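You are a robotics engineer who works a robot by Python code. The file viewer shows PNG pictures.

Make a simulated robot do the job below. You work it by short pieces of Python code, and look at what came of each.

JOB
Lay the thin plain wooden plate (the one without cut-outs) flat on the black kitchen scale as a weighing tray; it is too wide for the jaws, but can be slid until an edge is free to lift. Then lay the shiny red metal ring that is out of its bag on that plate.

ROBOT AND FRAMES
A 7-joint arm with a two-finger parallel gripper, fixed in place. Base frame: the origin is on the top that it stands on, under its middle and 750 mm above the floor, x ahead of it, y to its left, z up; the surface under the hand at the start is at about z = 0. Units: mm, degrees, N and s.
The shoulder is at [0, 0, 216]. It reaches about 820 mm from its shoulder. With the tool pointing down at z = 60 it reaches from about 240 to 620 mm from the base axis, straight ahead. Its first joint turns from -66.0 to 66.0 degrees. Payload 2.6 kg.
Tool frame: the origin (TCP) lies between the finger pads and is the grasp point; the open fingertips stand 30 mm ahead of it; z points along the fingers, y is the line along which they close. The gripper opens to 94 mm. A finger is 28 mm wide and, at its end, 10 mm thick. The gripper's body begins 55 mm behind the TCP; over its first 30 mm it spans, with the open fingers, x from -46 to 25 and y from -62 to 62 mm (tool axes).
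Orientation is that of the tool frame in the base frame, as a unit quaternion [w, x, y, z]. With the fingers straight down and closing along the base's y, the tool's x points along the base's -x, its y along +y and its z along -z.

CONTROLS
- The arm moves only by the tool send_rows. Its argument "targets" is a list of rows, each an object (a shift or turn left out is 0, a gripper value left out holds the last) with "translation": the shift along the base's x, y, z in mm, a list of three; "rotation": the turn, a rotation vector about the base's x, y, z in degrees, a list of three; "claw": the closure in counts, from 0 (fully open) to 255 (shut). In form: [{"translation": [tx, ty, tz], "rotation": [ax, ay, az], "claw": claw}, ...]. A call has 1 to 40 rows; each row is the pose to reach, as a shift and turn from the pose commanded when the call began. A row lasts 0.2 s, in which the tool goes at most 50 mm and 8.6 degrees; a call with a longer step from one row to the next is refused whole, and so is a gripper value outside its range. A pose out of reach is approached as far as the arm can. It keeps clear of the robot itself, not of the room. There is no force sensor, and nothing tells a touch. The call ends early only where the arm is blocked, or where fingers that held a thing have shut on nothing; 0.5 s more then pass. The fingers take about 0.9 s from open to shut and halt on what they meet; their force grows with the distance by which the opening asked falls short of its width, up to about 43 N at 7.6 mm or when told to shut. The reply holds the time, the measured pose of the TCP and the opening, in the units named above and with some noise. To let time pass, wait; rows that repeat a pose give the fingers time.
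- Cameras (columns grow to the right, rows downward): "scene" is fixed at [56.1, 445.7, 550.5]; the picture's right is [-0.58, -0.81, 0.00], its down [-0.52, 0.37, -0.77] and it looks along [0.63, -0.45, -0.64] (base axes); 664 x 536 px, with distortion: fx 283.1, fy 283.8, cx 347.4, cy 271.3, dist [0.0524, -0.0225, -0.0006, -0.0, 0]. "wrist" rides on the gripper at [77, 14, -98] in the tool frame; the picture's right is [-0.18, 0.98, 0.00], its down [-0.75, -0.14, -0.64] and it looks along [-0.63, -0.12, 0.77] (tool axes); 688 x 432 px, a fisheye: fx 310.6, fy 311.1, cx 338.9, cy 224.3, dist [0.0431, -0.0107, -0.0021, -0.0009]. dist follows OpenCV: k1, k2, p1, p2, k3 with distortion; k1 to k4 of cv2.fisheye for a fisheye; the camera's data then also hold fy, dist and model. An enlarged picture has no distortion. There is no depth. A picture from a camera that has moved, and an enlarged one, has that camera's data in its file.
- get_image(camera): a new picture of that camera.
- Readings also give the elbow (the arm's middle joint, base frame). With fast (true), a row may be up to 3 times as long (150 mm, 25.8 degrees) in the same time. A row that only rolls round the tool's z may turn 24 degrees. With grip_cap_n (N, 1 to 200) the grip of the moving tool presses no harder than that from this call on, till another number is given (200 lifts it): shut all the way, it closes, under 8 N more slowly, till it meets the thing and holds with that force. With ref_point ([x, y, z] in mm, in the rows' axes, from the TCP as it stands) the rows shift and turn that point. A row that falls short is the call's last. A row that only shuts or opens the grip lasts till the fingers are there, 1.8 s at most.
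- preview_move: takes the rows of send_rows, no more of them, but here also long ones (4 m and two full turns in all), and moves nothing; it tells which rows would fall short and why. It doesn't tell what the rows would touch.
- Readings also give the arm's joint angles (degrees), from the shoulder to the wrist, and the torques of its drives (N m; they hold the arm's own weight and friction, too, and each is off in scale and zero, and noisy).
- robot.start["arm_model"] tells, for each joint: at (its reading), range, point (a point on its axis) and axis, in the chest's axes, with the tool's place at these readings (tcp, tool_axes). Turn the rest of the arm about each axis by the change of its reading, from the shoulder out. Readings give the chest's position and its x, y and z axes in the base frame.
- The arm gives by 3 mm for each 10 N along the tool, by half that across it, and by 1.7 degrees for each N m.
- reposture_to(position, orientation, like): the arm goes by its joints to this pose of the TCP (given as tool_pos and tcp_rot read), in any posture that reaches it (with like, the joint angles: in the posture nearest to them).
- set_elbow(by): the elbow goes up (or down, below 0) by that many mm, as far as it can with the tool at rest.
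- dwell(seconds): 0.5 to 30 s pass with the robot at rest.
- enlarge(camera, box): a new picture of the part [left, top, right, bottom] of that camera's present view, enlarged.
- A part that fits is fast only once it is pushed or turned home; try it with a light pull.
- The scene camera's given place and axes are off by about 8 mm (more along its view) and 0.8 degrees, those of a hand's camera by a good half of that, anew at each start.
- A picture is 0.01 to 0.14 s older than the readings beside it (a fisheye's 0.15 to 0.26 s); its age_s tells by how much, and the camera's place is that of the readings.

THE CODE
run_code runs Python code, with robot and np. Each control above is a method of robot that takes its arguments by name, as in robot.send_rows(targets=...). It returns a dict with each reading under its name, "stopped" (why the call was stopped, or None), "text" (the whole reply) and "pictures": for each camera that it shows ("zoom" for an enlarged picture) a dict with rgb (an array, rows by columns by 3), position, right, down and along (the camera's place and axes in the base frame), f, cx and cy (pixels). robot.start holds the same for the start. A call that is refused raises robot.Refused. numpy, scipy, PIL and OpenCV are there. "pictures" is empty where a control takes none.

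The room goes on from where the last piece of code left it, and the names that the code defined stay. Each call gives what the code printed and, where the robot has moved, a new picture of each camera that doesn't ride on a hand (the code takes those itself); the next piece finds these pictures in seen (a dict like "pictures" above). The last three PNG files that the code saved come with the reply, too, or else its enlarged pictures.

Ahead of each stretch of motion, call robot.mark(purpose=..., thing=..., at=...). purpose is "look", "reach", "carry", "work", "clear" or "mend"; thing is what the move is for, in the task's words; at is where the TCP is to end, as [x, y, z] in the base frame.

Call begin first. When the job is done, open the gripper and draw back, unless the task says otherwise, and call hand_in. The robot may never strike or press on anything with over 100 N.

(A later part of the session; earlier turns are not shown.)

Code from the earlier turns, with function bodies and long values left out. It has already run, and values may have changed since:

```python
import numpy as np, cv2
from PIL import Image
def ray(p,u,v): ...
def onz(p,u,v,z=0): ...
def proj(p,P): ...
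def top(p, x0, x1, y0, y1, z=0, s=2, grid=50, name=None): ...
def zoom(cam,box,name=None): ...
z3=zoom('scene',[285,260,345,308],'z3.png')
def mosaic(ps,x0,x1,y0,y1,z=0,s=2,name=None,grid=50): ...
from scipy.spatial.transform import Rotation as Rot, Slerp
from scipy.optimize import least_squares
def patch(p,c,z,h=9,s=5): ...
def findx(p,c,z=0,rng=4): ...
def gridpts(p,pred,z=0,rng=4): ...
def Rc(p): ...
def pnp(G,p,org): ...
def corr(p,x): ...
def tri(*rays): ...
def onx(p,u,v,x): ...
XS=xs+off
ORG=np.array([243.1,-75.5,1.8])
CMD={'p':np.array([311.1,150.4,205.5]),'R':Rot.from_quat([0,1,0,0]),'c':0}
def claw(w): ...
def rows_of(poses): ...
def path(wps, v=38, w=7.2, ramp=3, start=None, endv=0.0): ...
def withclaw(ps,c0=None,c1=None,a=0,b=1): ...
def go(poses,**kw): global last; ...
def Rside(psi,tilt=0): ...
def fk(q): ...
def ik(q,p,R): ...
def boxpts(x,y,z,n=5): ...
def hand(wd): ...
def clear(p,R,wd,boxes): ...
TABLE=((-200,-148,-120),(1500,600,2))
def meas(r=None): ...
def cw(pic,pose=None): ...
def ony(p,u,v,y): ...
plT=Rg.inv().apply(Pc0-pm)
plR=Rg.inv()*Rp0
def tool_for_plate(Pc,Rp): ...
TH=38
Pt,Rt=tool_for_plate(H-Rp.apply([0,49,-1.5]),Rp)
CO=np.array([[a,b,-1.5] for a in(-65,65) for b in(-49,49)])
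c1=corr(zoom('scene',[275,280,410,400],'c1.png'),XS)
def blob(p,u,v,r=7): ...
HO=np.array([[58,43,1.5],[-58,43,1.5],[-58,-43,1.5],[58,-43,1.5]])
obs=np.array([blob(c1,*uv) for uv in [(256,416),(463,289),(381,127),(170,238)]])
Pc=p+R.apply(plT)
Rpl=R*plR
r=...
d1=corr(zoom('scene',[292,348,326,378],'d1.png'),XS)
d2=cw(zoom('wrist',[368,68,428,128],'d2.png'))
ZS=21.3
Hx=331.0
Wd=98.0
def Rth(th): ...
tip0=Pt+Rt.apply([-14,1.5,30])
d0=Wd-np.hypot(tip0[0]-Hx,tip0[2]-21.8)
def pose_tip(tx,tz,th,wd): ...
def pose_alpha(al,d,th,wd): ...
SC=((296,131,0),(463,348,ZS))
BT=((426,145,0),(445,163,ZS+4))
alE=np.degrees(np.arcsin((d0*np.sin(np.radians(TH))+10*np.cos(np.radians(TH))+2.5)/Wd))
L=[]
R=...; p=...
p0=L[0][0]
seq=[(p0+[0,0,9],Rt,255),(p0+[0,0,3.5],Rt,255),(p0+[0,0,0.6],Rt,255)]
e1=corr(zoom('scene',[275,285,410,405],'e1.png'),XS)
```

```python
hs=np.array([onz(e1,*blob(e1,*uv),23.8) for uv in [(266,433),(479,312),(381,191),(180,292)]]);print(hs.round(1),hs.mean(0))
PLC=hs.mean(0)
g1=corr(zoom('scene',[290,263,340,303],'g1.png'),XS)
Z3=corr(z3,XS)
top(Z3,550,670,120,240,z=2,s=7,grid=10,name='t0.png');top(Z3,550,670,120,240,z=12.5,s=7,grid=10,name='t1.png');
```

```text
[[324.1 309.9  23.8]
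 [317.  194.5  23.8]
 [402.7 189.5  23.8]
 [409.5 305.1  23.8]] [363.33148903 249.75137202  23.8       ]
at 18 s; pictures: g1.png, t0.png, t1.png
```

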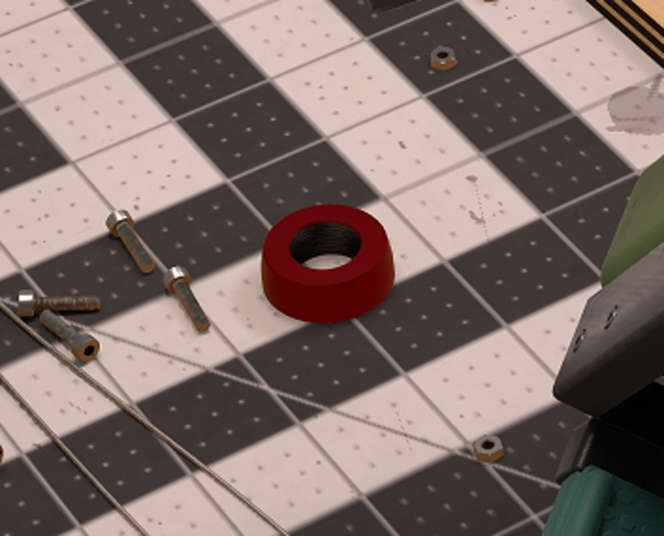

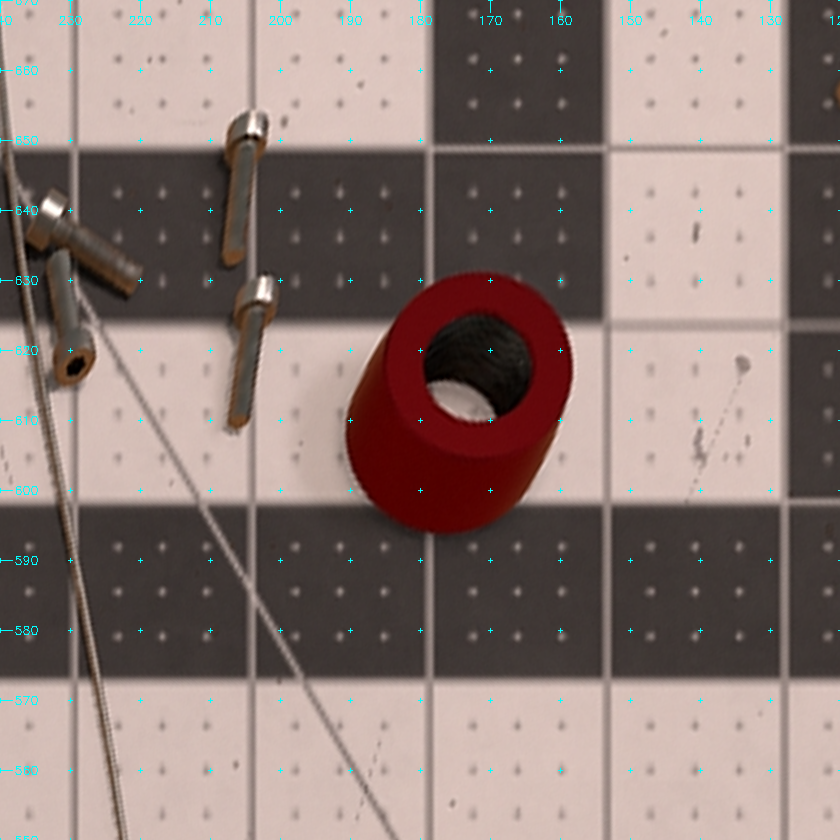

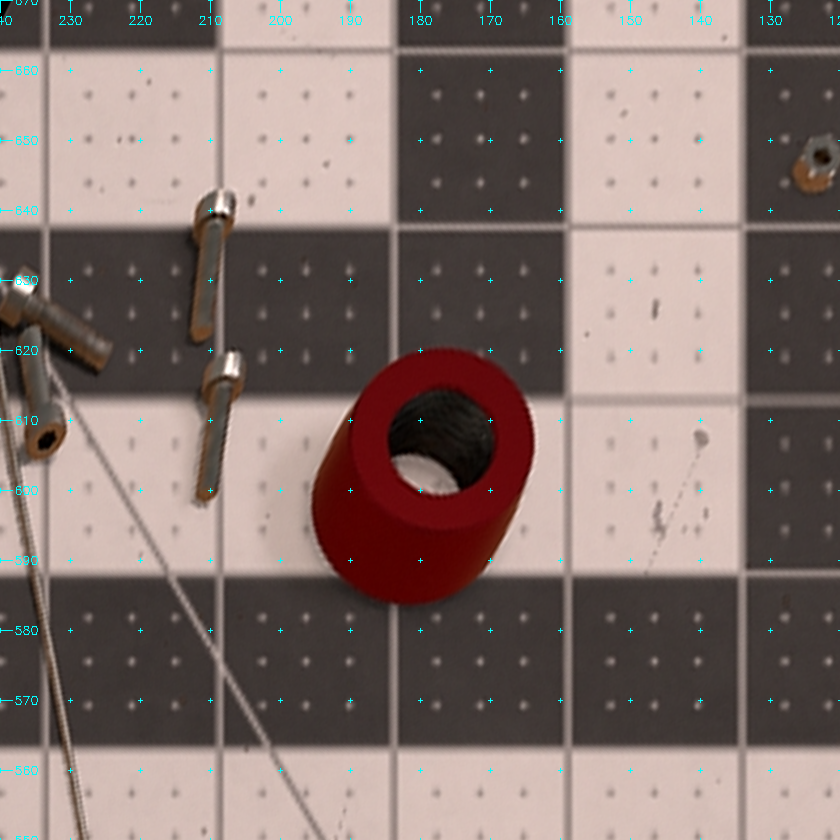

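```python
def Rdown(az,tau):
    a=np.radians(az);t=np.radians(tau);h=np.array([np.cos(a),np.sin(a),0])
    z=h*np.sin(t)+[0,0,-np.cos(t)];x=h*np.cos(t)+[0,0,np.sin(t)]
    return Rot.from_matrix(np.array([x,np.cross(z,x),z]).T)
Rr=Rdown(60,9);RING=np.array([607.7,176.7,6.4])
Pr=RING-Rr.apply([0,0,30]);print(Pr,np.degrees((Rr*Rt.inv()).magnitude()))
sl=Slerp([0,1],Rot.concatenate([Rt,Rr]))
pr=path([(CMD['p']+[14,-2,18],sl(0.03)),((510,195,118),sl(0.55)),(Pr+[-8,-4,48],sl(0.98)),(Pr+[-0.5,-1,18],Rr),(Pr,Rr)],v=28,w=7,ramp=4)
pr=withclaw(pr,claw(79.5),claw(46),0.25,0.7)
q=np.array(last['joint angles'])
ST=((550,-30,0),(690,82,12));RG=((597,166,0),(618,187,12));PLB=((310,183,0),(413,316,24))
for p,R,c in pr:
    q,e=ik(q,p,R);print(p.round(0),q.round(0),round(e,3),c,clear(p,R,94*(1-c/255),[TABLE,SC,BT,ST,RG,PLB]))
print(robot.preview_move(targets=rows_of(pr))['text'])
```

```text
[605.35348302 172.63571338  36.03065022] 62.93787923209958
[416. 224.  87.] [  -1.   58.   10.   76.  -98. -105.  -44.] 0.0 39 {'fing': 8.0, 'body': 16.4, 'back': 27.7, 'cam': 100.5}
[423. 223.  97.] [  -1.   57.   10.   74.  -99. -106.  -41.] 0.0 39 {'fing': 17.8, 'body': 28.8, 'back': 40.5, 'cam': 113.6}
[435. 220. 104.] [  -2.   56.    9.   72. -100. -105.  -40.] 0.0 39 {'fing': 24.1, 'body': 42.5, 'back': 58.3, 'cam': 129.4}
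[450. 216. 109.] [  -4.   55.    6.   70. -103. -103.  -38.] 0.0 42 {'fing': 30.1, 'body': 61.9, 'back': 81.3, 'cam': 143.4}
[466. 210. 114.] [  -7.   54.    3.   67. -107. -101.  -37.] 0.0 56 {'fing': 42.1, 'body': 83.8, 'back': 105.2, 'cam': 152.4}
[484. 204. 116.] [  -9.   53.    0.   64. -110.  -98.  -36.] 0.0 69 {'fing': 57.6, 'body': 103.6, 'back': 116.1, 'cam': 160.8}
[502. 198. 118.] [ -11.   53.   -3.   60. -114.  -96.  -35.] 0.0 83 {'fing': 67.2, 'body': 110.3, 'back': 128.7, 'cam': 168.3}
[523. 191. 117.] [ -13.   54.   -6.   56. -118.  -94.  -33.] 0.0 96 {'fing': 69.8, 'body': 118.3, 'back': 140.5, 'cam': 174.1}
[548. 182. 112.] [ -15.   58.   -9.   50. -121.  -93.  -31.] 0.0 110 {'fing': 64.3, 'body': 122.0, 'back': 147.1, 'cam': 174.8}
[573. 174. 102.] [ -16.   62.  -12.   43. -125.  -92.  -30.] 0.0 123 {'fing': 53.7, 'body': 122.2, 'back': 149.3, 'cam': 172.0}
[592. 169.  90.] [ -18.   65.  -15.   38. -128.  -89.  -29.] 0.0 130 {'fing': 46.4, 'body': 119.6, 'back': 147.7, 'cam': 164.9}
[602. 170.  72.] [ -19.   68.  -17.   36. -130.  -86.  -29.] 0.0 130 {'fing': 30.7, 'body': 106.7, 'back': 135.0, 'cam': 147.8}
[605. 172.  54.] [ -19.   70.  -18.   35. -131.  -84.  -29.] 0.0 130 {'fing': 15.0, 'body': 90.1, 'back': 118.1, 'cam': 130.3}
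[605. 172.  42.] [ -19.   71.  -18.   35. -131.  -83.  -30.] 0.0 130 {'fing': 8.3, 'body': 78.2, 'back': 106.0, 'cam': 118.4}
[605. 173.  36.] [ -19.   72.  -18.   35. -131.  -82.  -30.] 0.0 130 {'fing': 2.2, 'body': 72.3, 'back': 99.9, 'cam': 112.4}
every row is in reach
at 18 s; pictures: scene
```

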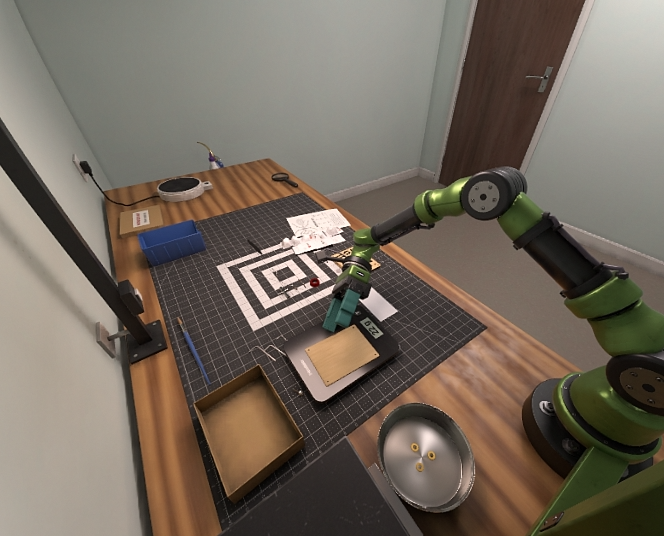

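```python
pr2=pr[:-2]+[(Pr+[-0.2,-0.4,8],Rr,130),(Pr+[0,0,2.5],Rr,130),(Pr,Rr,130)]
robot.mark(purpose='reach',thing='shiny red metal ring',at=[float(v) for v in Pr])
go(pr2)
h1=corr(zoom('scene',[285,250,350,303],'h1.png'),XS)
h2=cw(zoom('wrist',[240,90,440,290],'h2.png'))
```

```text
clock: 21.3
tool_pos: [606.7, 172.8, 34.7]
tcp_rot: [-0.039, 0.864, 0.497, 0.066]
gripper_width: 45.9
joint angles: [-19.6, 72.2, -19.5, 34.1, -129.4, -83.3, -29.6]
joint torques: [1.25, -11.11, -1.02, -7.09, 0.14, 0.05, 0.0]
elbow: [290.6, 94.9, 285.8]
joints allow a turn about the tool's z of: [200.0, -150.0]
chest position: [0.4, -0.6, 216.3]
chest axes: [[1.0, 0.0, 0.0], [0.0, 1.0, 0.0], [0.0, 0.0, 1.0]]
err [ 1.3  0.2 -1.3] [-0.13  0.19 -0.17]
at 21 s; pictures: scene, h1.png, h2.png
```

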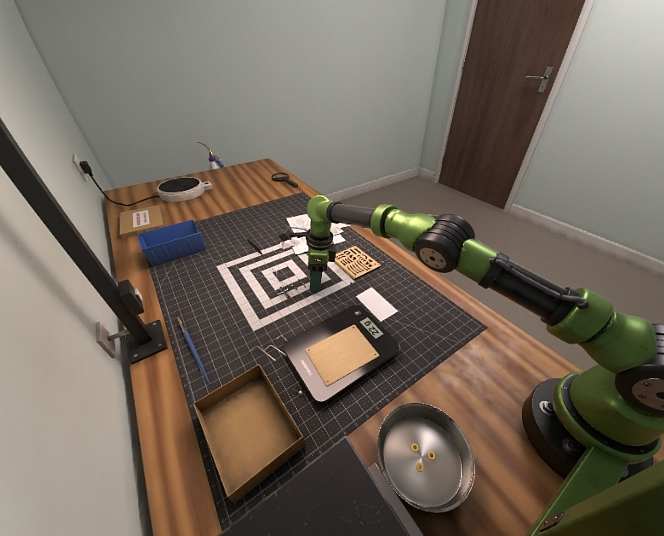

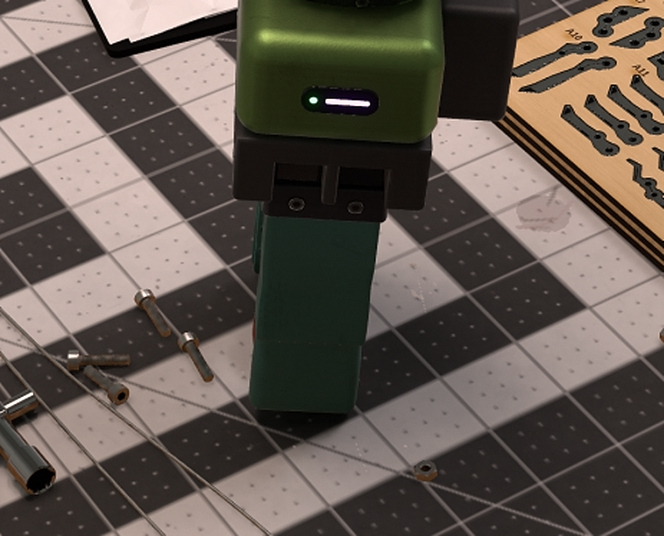

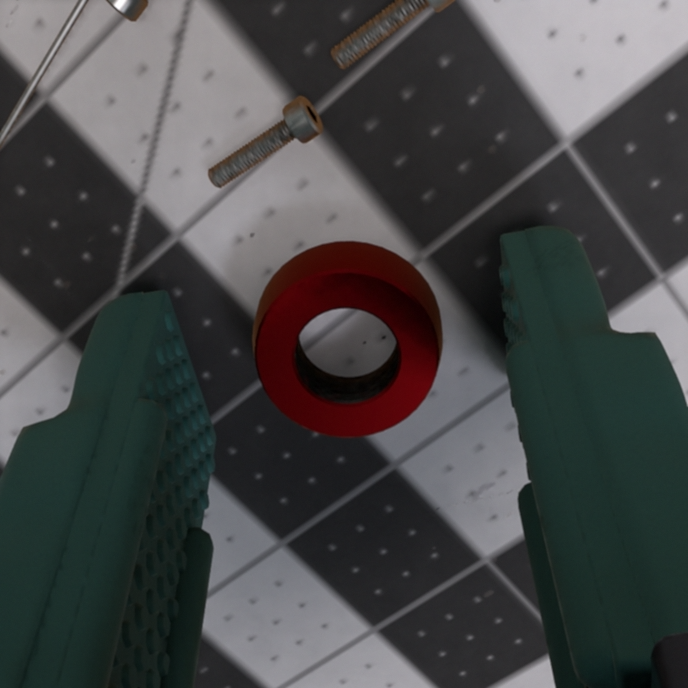

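```python
robot.mark(purpose='reach',thing='shiny red metal ring',at=[float(v) for v in Pr])
go([(Pr,Rr,255)],grip_cap_n=16)
pg_meas=meas()[0]
h3=cw(zoom('wrist',[240,90,440,290],'h3.png'))
```

```text
clock: 23.6
tool_pos: [606.7, 172.7, 34.6]
tcp_rot: [-0.039, 0.864, 0.497, 0.066]
gripper_width: 27.0
joint angles: [-19.6, 72.2, -19.5, 34.1, -129.4, -83.3, -29.6]
joint torques: [0.65, -11.21, -1.19, -6.85, 0.1, 0.08, -0.04]
elbow: [290.6, 94.9, 285.8]
joints allow a turn about the tool's z of: [200.0, -150.0]
chest position: [0.4, -0.6, 216.3]
chest axes: [[1.0, 0.0, 0.0], [0.0, 1.0, 0.0], [0.0, 0.0, 1.0]]
err [ 1.3  0.1 -1.4] [-0.13  0.19 -0.17]
at 24 s; pictures: scene, h3.png
```

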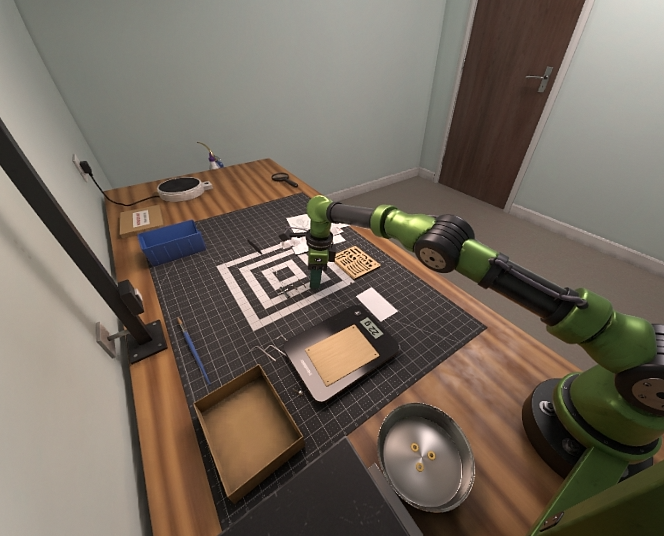

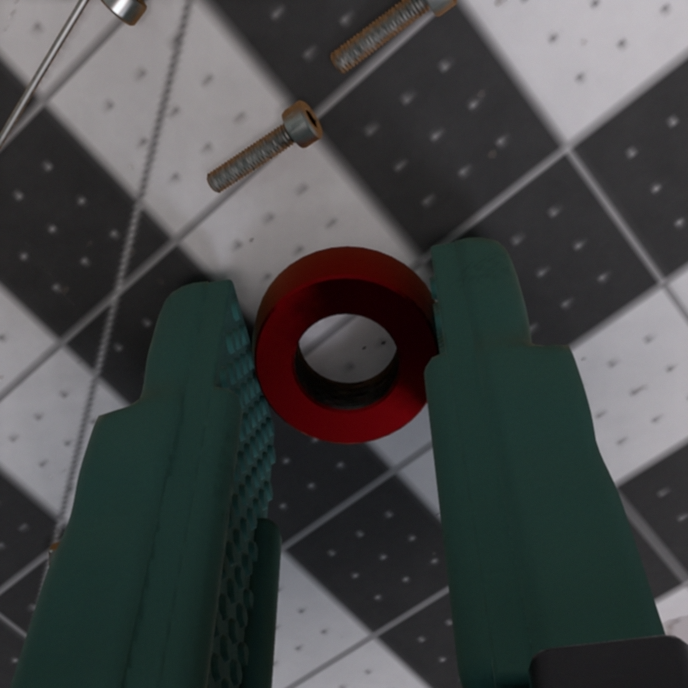

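```python
Pp=np.array([363.5,245.8,pg_meas[2]+22.7])
pk=path([(Pr+[-5,1,30],Rr),((560,186,98),Rr),((420,230,108),Rr),(Pp+[4,-1,28],Rr),(Pp+[0,0,3],Rr)],v=32,ramp=4)+[(Pp,Rr)]
print([p.round(0).tolist() for p,_ in pk])
t=robot.preview_move(targets=rows_of(withclaw(pk)))['text'];print(t)
if t.startswith('every row'):
    robot.mark(purpose='carry',thing='shiny red metal ring',at=[float(v) for v in Pp])
    go(withclaw(pk))
    k1=corr(zoom('scene',[285,300,405,400],'k1.png'),XS)
    k2=cw(zoom('wrist',[240,90,440,290],'k2.png'))
```

```text
[[605.0, 173.0, 43.0], [603.0, 173.0, 56.0], [595.0, 175.0, 75.0], [576.0, 181.0, 92.0], [548.0, 190.0, 100.0], [519.0, 199.0, 103.0], [490.0, 208.0, 106.0], [461.0, 218.0, 107.0], [431.0, 227.0, 108.0], [402.0, 235.0, 105.0], [378.0, 242.0, 96.0], [366.0, 245.0, 80.0], [364.0, 246.0, 67.0], [363.0, 246.0, 60.0], [364.0, 246.0, 57.0]]
every row is in reach
clock: 26.3
tool_pos: [410.7, 233.8, 104.9]
tcp_rot: [-0.04, 0.864, 0.497, 0.069]
gripper_width: 7.9
joint angles: [-45.1, 32.6, -23.4, 96.5, -141.3, -55.8, -34.5]
joint torques: [0.34, -7.83, -2.11, -6.02, -0.02, 0.2, 0.02]
elbow: [141.7, 126.1, 464.1]
joints allow a turn about the tool's z of: [210.0, -150.0]
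chest position: [0.4, -0.6, 216.3]
chest axes: [[1.0, 0.0, 0.0], [0.0, 1.0, 0.0], [0.0, 0.0, 1.0]]
stopped in row 10: the held thing left the tool; the commanded pose is now the measured one
STOPPED stopped in row 10: the held thing left the tool; the commanded pose is now the measured one
err [ 47.2 -12.   47.6] [ 0.14 -0.05 -0.18]
at 26 s; pictures: scene, k1.png, k2.png
```

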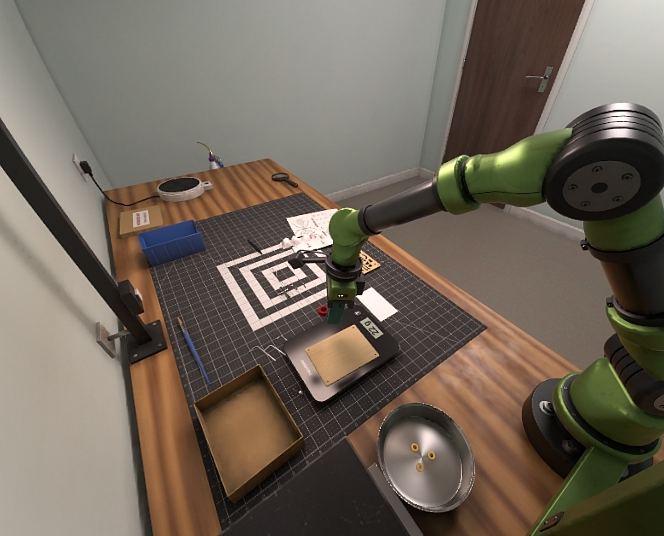

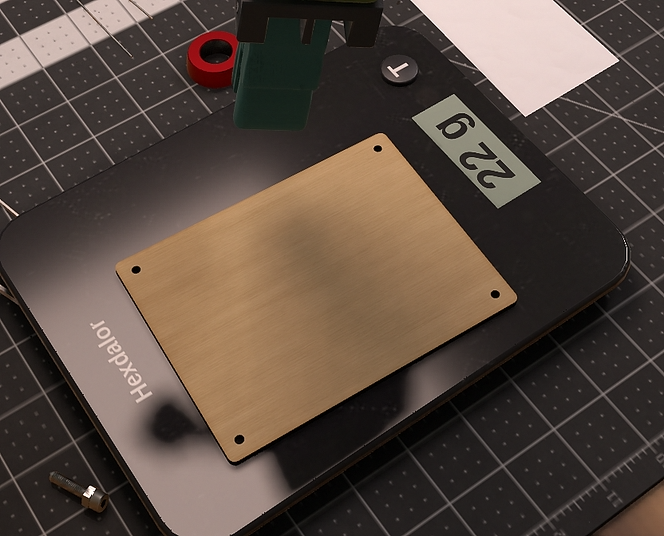

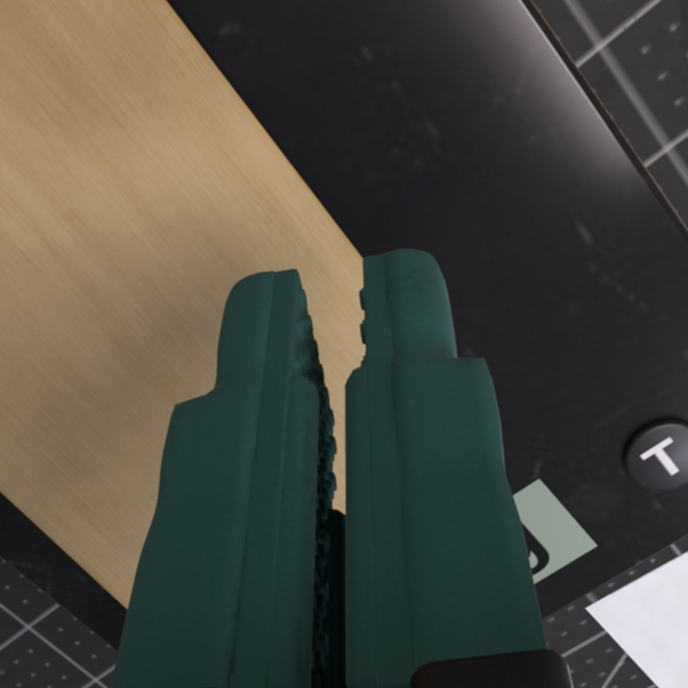

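```python
CMD['p'],CMD['R']=meas()
m1=corr(zoom('scene',[298,290,348,330],'m1.png'),XS)
m2=cw(robot.get_image(camera='wrist')['pictures']['wrist']);Image.fromarray(m2['rgb']).save('m2.png')
m3=corr(zoom('scene',[240,240,400,370],'m3.png'),XS)
print(onz(k1,215,50,12))
```

```text
[501.61352615 211.78282682  12.        ]
at 26 s; pictures: m1.png, m2.png, m3.png
```

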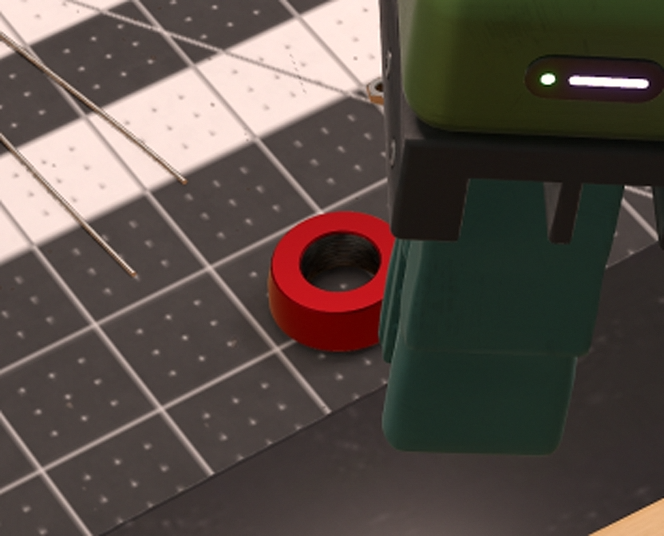

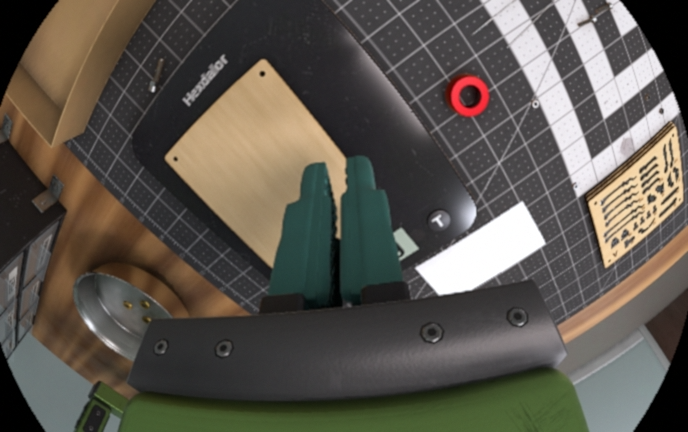

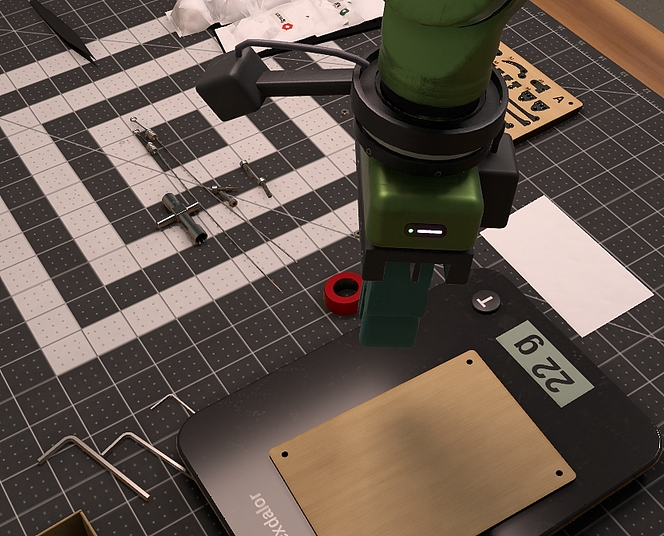

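```python
n1=cw(zoom('wrist',[435,62,503,130],'n1.png'))
def redmask(p):
    a=p['rgb'].astype(float);m=((a[...,0]>1.7*a[...,1])&(a[...,0]>1.7*a[...,2])&(a[...,0]>35)).astype(np.uint8)
    m=cv2.morphologyEx(m,cv2.MORPH_OPEN,np.ones((3,3)))
    cs,_=cv2.findContours(m,cv2.RETR_EXTERNAL,cv2.CHAIN_APPROX_NONE);return max(cs,key=cv2.contourArea)[:,0].astype(float)
ang=np.radians(np.arange(0,360,4));D=np.c_[np.cos(ang),np.sin(ang)]
def supp(pts): return (pts@D.T).max(0)
def ringpts(cx,cy,zs,rs): 
    a=np.radians(np.arange(0,360,3));return np.vstack([np.c_[cx+r*np.cos(a),cy+r*np.sin(a),np.full(len(a),z)] for z,r in zip(zs,rs)])
for nm,pic,c in [('g1',g1,(607.7,176.7)),('h2',h2,(607.7,176.7)),('n1',n1,(501.6,211.8))]:
    so=supp(redmask(pic))+0.5
    f=lambda x:supp(proj(pic,ringpts(x[0],x[1],[2,2+x[5]/2,2+x[5]],x[2:5])))-so
    r=least_squares(f,[c[0],c[1],13.8,13.9,13.1,10],loss='soft_l1');print(nm,r.x.round(2),np.abs(r.fun).mean().round(2))
im=np.hstack([cv2.resize(g1['rgb'][185:345,248:408],None,fx=4,fy=4,interpolation=cv2.INTER_CUBIC),cv2.resize(h2['rgb'][225:455,233:463],(640,640),interpolation=cv2.INTER_CUBIC)])
Image.fromarray((255*(im/255.)**0.7).astype(np.uint8)).save('n2.png')
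print(onz(m1,340,262,12),onz(m1,340,262,12.3))
```

```text
g1 [607.6  176.61  14.15  14.09  13.32  10.13] 0.33
h2 [609.42 177.51  13.89  13.58  12.94   9.96] 0.27
n1 [498.81 213.91  14.09  13.94  13.35  10.07] 0.25
[500.53133746 212.03036742  12.        ] [500.28833741 212.15998772  12.3       ]
at 26 s; pictures: n1.png, n2.png
```

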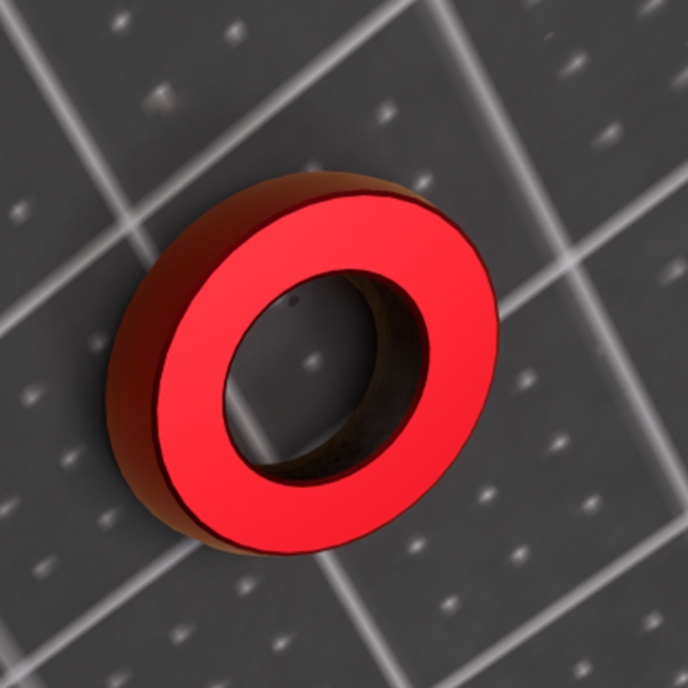

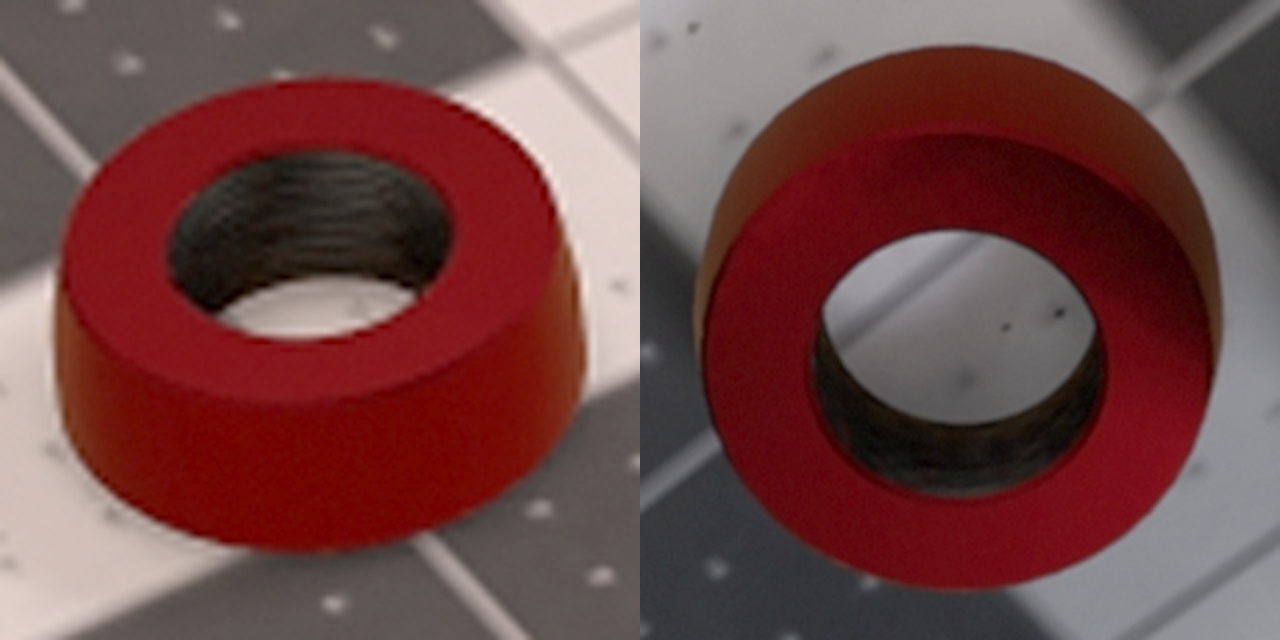

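```python
def gridfit(pic,uvs,pose):
    uvs=np.array(uvs,float);W=np.array([onz(pic,*uv,ORG[2]) for uv in uvs])
    G=W.copy();G[:,:2]=ORG[:2]+25.4*np.round((W[:,:2]-ORG[:2])/25.4)
    def f(x):
        q=dict(pic);q['position']=pic['position']+x;return (proj(q,G)-uvs).ravel()
    r=least_squares(f,np.zeros(3));print('shift',r.x.round(2),'res',np.abs(r.fun).max().round(1));return r.x
sh=gridfit(h3,[(567,150),(663,283),(176,240),(398,472),(285,548),(372,636),(63,340)],None)
tip=pg_meas+sh+Rr.apply([0,0,30]);print('tip',tip,'above mat',tip[2]-ORG[2])
n3=cw(zoom('wrist',[420,10,580,170],'n3.png'))
top(n3,460,560,160,260,z=1.8,s=8,grid=10,name='t0.png');
print(onz(n1,132,222,1.8),onz(n1,570,262,1.8),ORG[0]+25.4*np.arange(9,13),ORG[1]+25.4*np.arange(10,14))
```

```text
shift [-0.1   0.39  1.87] res 3.1
tip [608.94369116 177.1561069    6.8369728 ] above mat 5.036972798690184
[494.93606775 231.01881405   1.8       ] [520.38184631 205.63620939   1.8       ] [471.7 497.1 522.5 547.9] [178.5 203.9 229.3 254.7]
at 26 s; pictures: n3.png, t0.png
```

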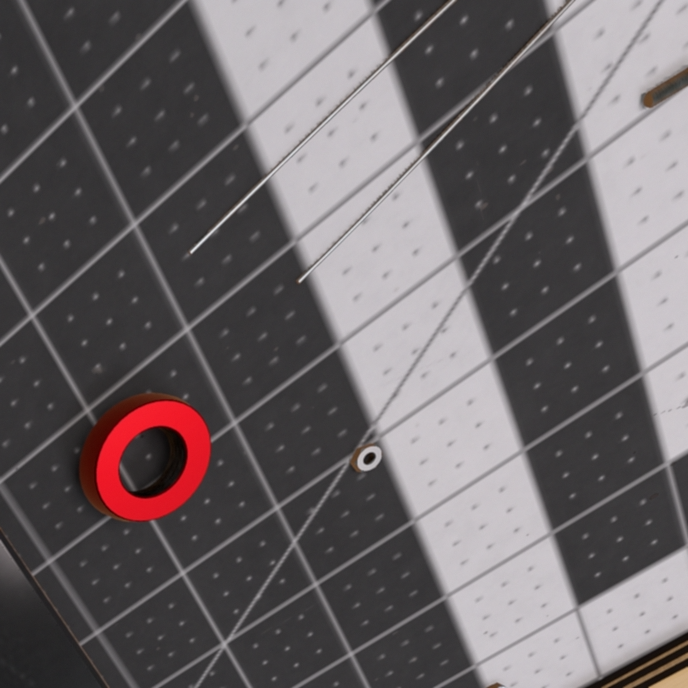

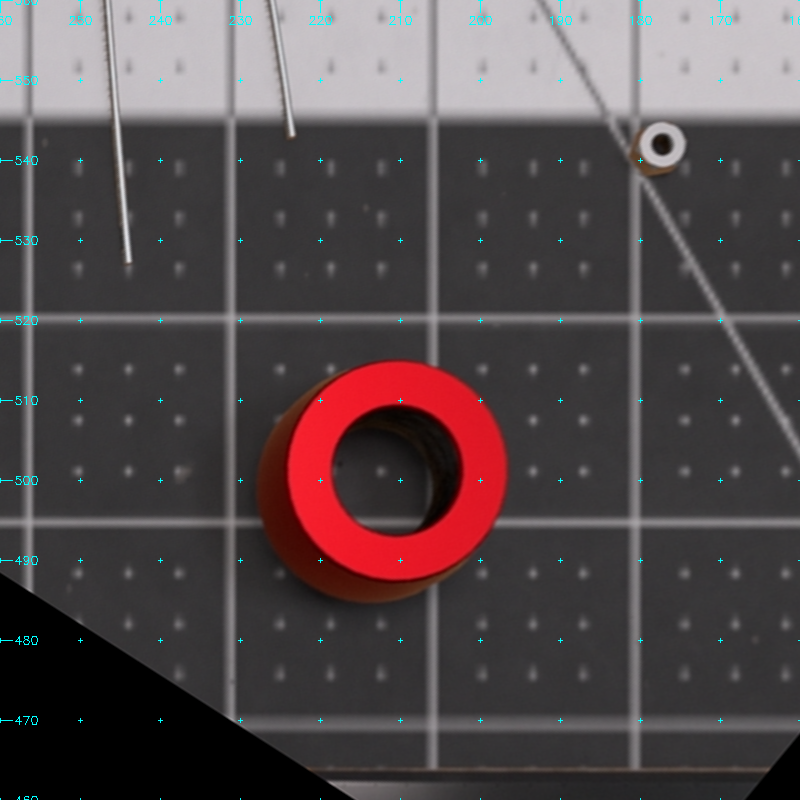

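```python
def autogrid(pic,rng=4,rot=False):
    G=[];UV=[]
    for i in range(1,25):
        for j in range(1,22):
            c=ORG+[25.4*i,25.4*j,0];q=findx(pic,c[:2],ORG[2],rng)
            if q is not None: G.append(c);UV.append(proj(pic,q))
    G=np.array(G);UV=np.array(UV)
    def f(x): return (proj(corr(pic,np.r_[x,np.zeros(6-len(x))]),G)-UV).ravel()
    r=least_squares(f,np.zeros(6 if rot else 3),loss='cauchy');print(len(G),'shift',r.x.round(2),'res',np.median(np.abs(r.fun)).round(2));return r.x
autogrid(n3);autogrid(n3,rot=True)
R2=Rdown(25,0);P2=np.array([501.0,212.2,33.0])
sl=Slerp([0,1],Rot.concatenate([CMD['R'],R2]))
pm_=path([((465,221,97),sl(0.65)),(P2+[-3,1,36],R2),(P2+[0,0,16],R2),(P2+[0,0,2],R2)],v=26,w=7,ramp=3)+[(P2,R2)]
pm_=withclaw(pm_,claw(14),claw(44),0,0.3)
for p,R,c in pm_: print(p.round(0),c,clear(p,R,94*(1-c/255),[TABLE,SC,BT,PLB]))
t=robot.preview_move(targets=rows_of(pm_))['text'];print(t)
```

```text
9 shift [ 2.04 -1.71  0.8 ] res 0.17
9 shift [ 3.77 -0.94  0.91 -0.2   0.45 -0.05] res 0.18
[414. 233. 105.] 192 {'fing': 49.1, 'body': 126.8, 'back': 155.5, 'cam': 167.7}
[422. 231. 104.] 168 {'fing': 48.9, 'body': 127.0, 'back': 155.9, 'cam': 167.7}
[434. 228. 103.] 143 {'fing': 48.0, 'body': 126.7, 'back': 155.9, 'cam': 167.0}
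[449. 225. 101.] 136 {'fing': 46.3, 'body': 126.0, 'back': 155.1, 'cam': 163.8}
[463. 221.  97.] 136 {'fing': 45.2, 'body': 124.0, 'back': 153.5, 'cam': 161.3}
[481. 217.  89.] 136 {'fing': 37.0, 'body': 117.3, 'back': 146.5, 'cam': 157.3}
[496. 214.  73.] 136 {'fing': 22.5, 'body': 104.6, 'back': 133.3, 'cam': 149.6}
[501. 212.  55.] 136 {'fing': 12.0, 'body': 87.8, 'back': 116.2, 'cam': 132.5}
[501. 212.  42.] 136 {'fing': 9.5, 'body': 75.2, 'back': 103.5, 'cam': 119.5}
[501. 212.  35.] 136 {'fing': 3.0, 'body': 68.7, 'back': 97.1, 'cam': 113.0}
[501. 212.  33.] 136 {'fing': 1.0, 'body': 66.7, 'back': 95.1, 'cam': 111.0}
every row is in reach
at 26 s; pictures: scene
```

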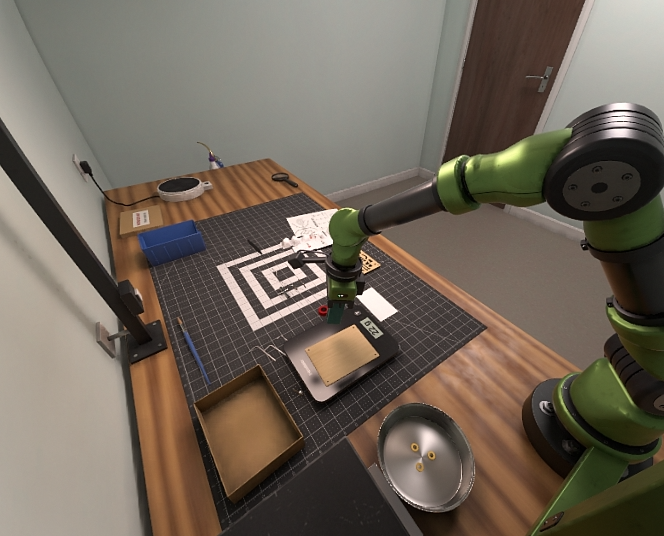

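```python
P2=np.array([500.7,212.5,31.9])
pm_=path([((465,221,97),sl(0.65)),(P2+[-3,1,36],R2),(P2+[0,0,16],R2),(P2+[0,0,1.5],R2)],v=26,w=7,ramp=3)+[(P2,R2)]
pm_=withclaw(pm_,claw(14),claw(44),0,0.3)
robot.mark(purpose='mend',thing='shiny red metal ring',at=[float(v) for v in P2])
go(pm_,grip_cap_n=200)
h4=cw(zoom('wrist',[220,40,460,280],'h4.png'))
h5=corr(zoom('scene',[295,285,355,333],'h5.png'),XS)
autogrid(h4)
```

```text
clock: 28.8
tool_pos: [501.0, 211.9, 33.9]
tcp_rot: [0.001, 0.976, 0.218, -0.001]
gripper_width: 44.5
joint angles: [-38.5, 57.5, -28.6, 68.0, -132.7, -71.9, 2.9]
joint torques: [1.13, -9.59, -2.68, -5.04, 0.05, 0.31, -0.03]
elbow: [222.6, 160.6, 361.3]
joints allow a turn about the tool's z of: [170.0, -190.0]
chest position: [0.4, -0.6, 216.3]
chest axes: [[1.0, 0.0, 0.0], [0.0, 1.0, 0.0], [0.0, 0.0, 1.0]]
err [ 0.3 -0.6  2. ] [-0.14  0.09  0.18]
5 shift [ 0.2  -0.19  2.17] res 0.15
at 29 s; pictures: scene, h4.png, h5.png
```

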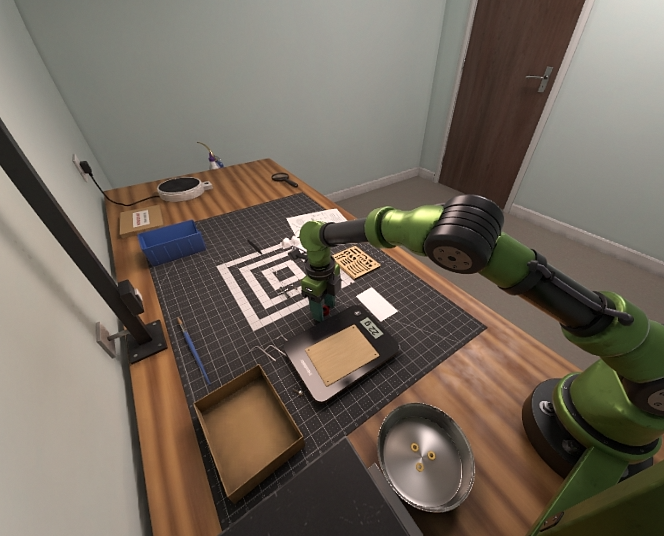

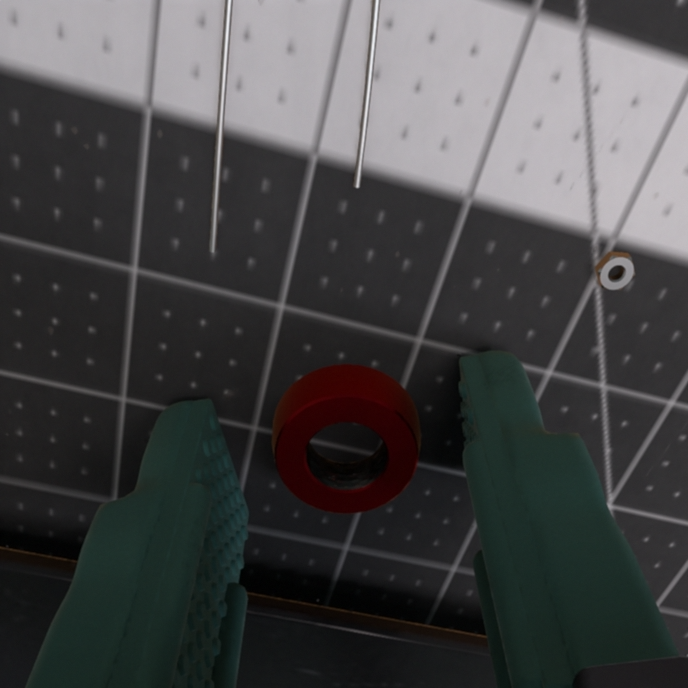

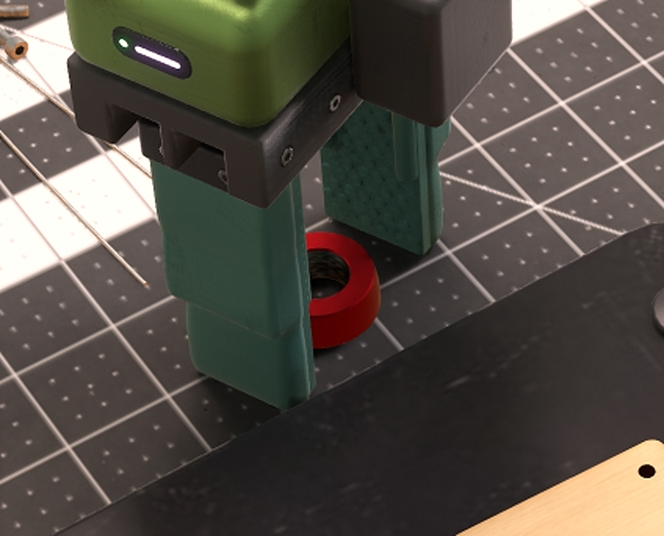

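```python
sh=autogrid(h4);H4=corr(h4,np.r_[sh,0,0,0])
h6=corr(zoom('scene',[308,296,342,324],'h6.png'),XS)
print(tri(ray(H4,460,357),ray(h5,326,215)))
p,R=meas()
for s in(1,-1):
  for x in (13.5,-13.5):
    W=p+R.apply([x,s*23,30]);print(W.round(1),proj(h5,W).round(1),proj(h5,W+[0,0,2]).round(1),proj(h6,W).round(1),proj(h4,W).round(1))
```

```text
5 shift [ 0.2  -0.19  2.17] res 0.15
(array([522.3, 196.3,   3.6]), [0.21, 0.21])
[523.  196.8   3.9] [323.8 212.8] [323.3 207. ] [321.4 177.6] [461.2 358.1]
[498.5 185.3   4. ] [419.6 253.6] [419.3 247.8] [451.8 233.1] [471.9 480.2]
[503.4 238.4   3.8] [214.2 340.5] [213.5 334.7] [172.5 351.2] [211.  399.3]
[479.  226.9   3.9] [312.6 384.9] [312.1 379.1] [306.3 411.6] [248.6 512.7]
at 29 s; pictures: h6.png
```

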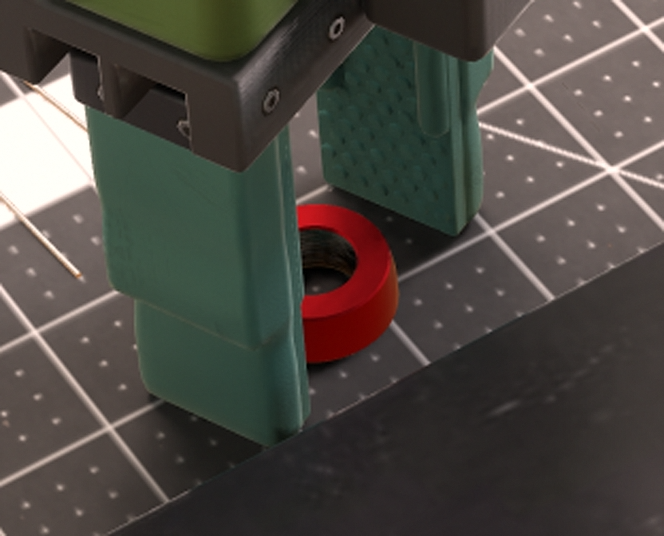

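```python
P3=P2+[0,0,-1.4]
robot.mark(purpose='mend',thing='shiny red metal ring',at=[float(v) for v in P3])
go([(P3,R2,claw(33)),(P3,R2,255)],grip_cap_n=6)
pg_meas=meas()[0]
h7=cw(zoom('wrist',[220,40,460,280],'h7.png'))
h8=corr(zoom('scene',[308,296,342,324],'h8.png'),XS)
autogrid(h7)
```

```text
clock: 30.3
tool_pos: [501.3, 211.8, 33.9]
tcp_rot: [-0.001, 0.976, 0.217, 0.002]
gripper_width: 29.5
joint angles: [-38.5, 57.4, -28.7, 68.3, -132.7, -71.3, 2.5]
joint torques: [0.15, -8.12, -1.27, -4.52, 0.2, -0.02, -0.02]
elbow: [222.7, 156.4, 364.2]
joints allow a turn about the tool's z of: [170.0, -190.0]
chest position: [0.4, -0.6, 216.3]
chest axes: [[1.0, 0.0, 0.0001], [0.0, 1.0, 0.0], [-0.0001, 0.0, 1.0]]
err [ 0.6 -0.7  3.4] [ 0.16 -0.2   0.07]
7 shift [ 1.   -0.87 -1.12] res 0.11
at 30 s; pictures: scene, h7.png, h8.png
```

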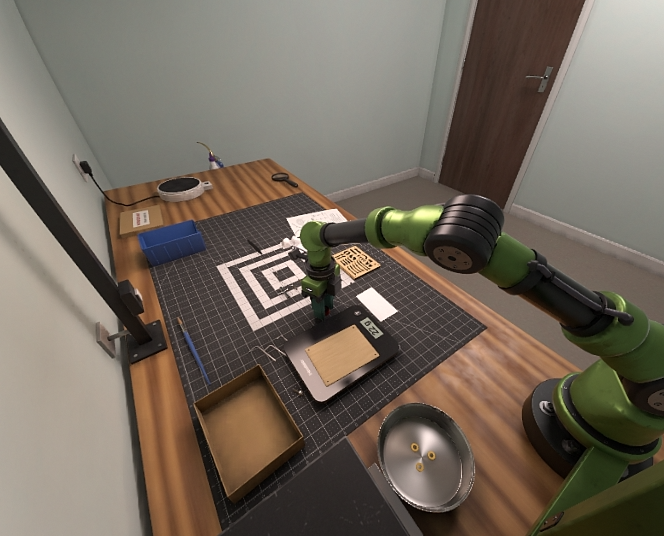

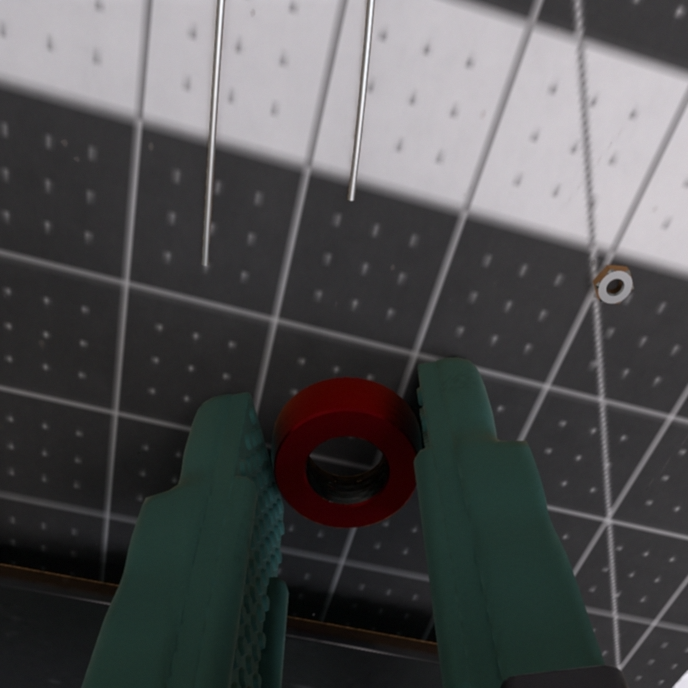

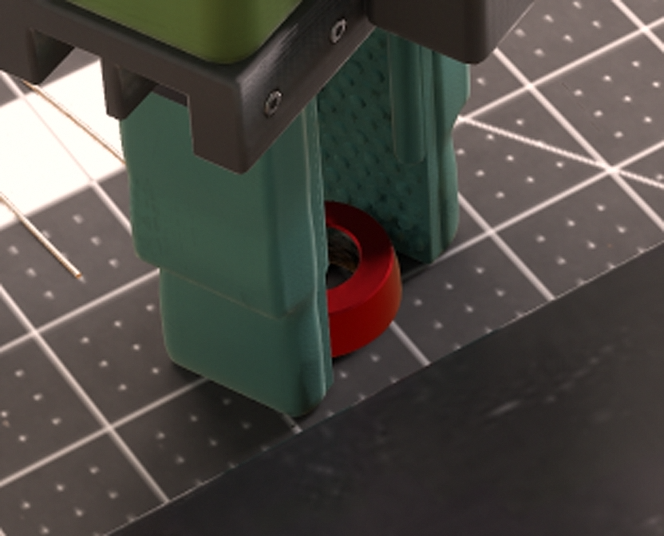

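```python
P4=np.array([501.0,212.2,34.4])
robot.mark(purpose='mend',thing='shiny red metal ring',at=[float(v) for v in P4])
go([(P4,R2,255),(P4,R2,255),(P4,R2,255)],grip_cap_n=8)
pg_meas=meas()[0]
h9=cw(zoom('wrist',[220,40,460,280]));autogrid(h9)
h10=cw(zoom('wrist',[280,130,400,250],'h10.png'))
h11=corr(zoom('scene',[308,296,342,324],'h11.png'),XS)
```

```text
clock: 31.2
tool_pos: [502.3, 211.7, 36.0]
tcp_rot: [0.001, 0.976, 0.217, -0.002]
gripper_width: 29.1
joint angles: [-38.4, 57.5, -28.7, 67.7, -132.6, -72.3, 3.1]
joint torques: [0.78, -9.93, -3.0, -6.17, -0.03, -0.06, -0.01]
elbow: [222.5, 160.6, 359.9]
joints allow a turn about the tool's z of: [170.0, -190.0]
chest position: [0.4, -0.6, 216.3]
chest axes: [[1.0, 0.0, 0.0], [0.0, 1.0, 0.0], [0.0, 0.0, 1.0]]
err [ 1.3 -0.5  1.6] [-0.16  0.2   0.07]
7 shift [ 0.46 -1.04 -1.59] res 0.2
at 31 s; pictures: scene, h10.png, h11.png
```

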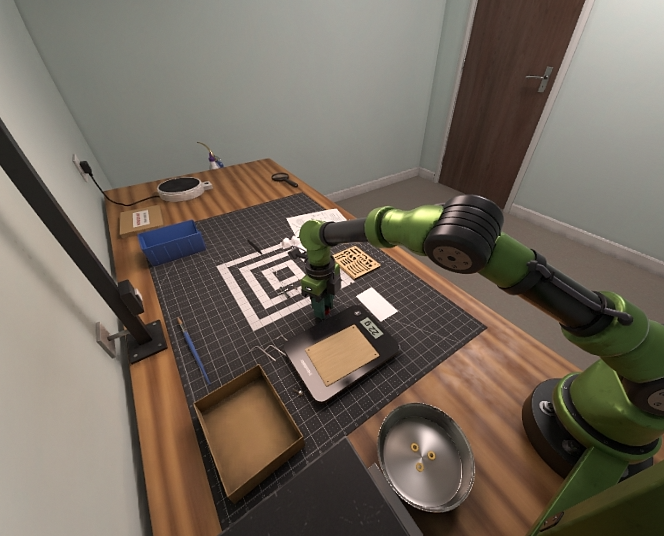

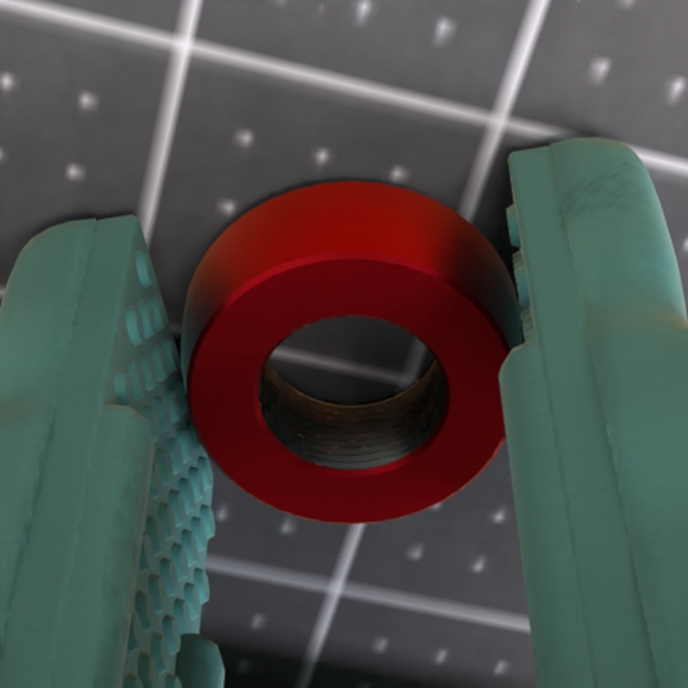

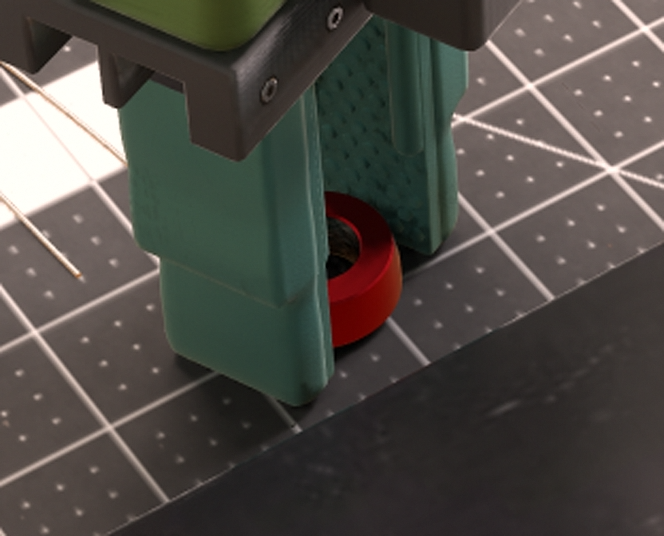

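```python
Pp=np.array([365.0,249.5,54.8])
pk=path([(P4+[-1,0.3,20],R2),((478,218.5,73),R2),((400,240,76),R2),(Pp+[3,-0.8,12],R2),(Pp+[0,0,2],R2)],v=28,ramp=3)+[(Pp,R2)]
for p,R in pk: print(p.round(0),clear(p,R,29,[TABLE,SC,BT,PLB])['fing'])
t=robot.preview_move(targets=rows_of(withclaw(pk)))['text'];print(t)
if t.startswith('every row'):
    robot.mark(purpose='carry',thing='shiny red metal ring',at=[float(v) for v in Pp])
    go(withclaw(pk))
    k1=corr(zoom('scene',[285,300,405,400],'k1.png'),XS)
    k2=cw(zoom('wrist',[280,130,400,250],'k2.png'))
```

```text
[501. 212.  42.] 10.3
[499. 213.  58.] 14.4
[481. 218.  72.] 20.9
[455. 225.  75.] 23.4
[428. 232.  76.] 21.7
[402. 240.  76.] 22.0
[379. 246.  73.] 18.7
[367. 249.  64.] 10.5
[365. 250.  57.] 2.8
[365. 250.  55.] 0.8
every row is in reach
clock: 33.5
tool_pos: [364.0, 248.4, 55.8]
tcp_rot: [0.001, 0.976, 0.217, -0.002]
gripper_width: 29.1
joint angles: [-55.2, 38.4, -27.7, 99.3, -142.4, -56.2, 7.1]
joint torques: [0.85, -7.55, -2.35, -5.79, 0.06, -0.05, -0.04]
elbow: [132.5, 166.5, 446.1]
joints allow a turn about the tool's z of: [170.0, -190.0]
chest position: [0.4, -0.6, 216.3]
chest axes: [[1.0, 0.0, 0.0], [0.0, 1.0, 0.0], [0.0, 0.0, 1.0]]
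err [-1.  -1.1  1. ] [-0.16  0.2   0.07]
at 34 s; pictures: scene, k1.png, k2.png
```

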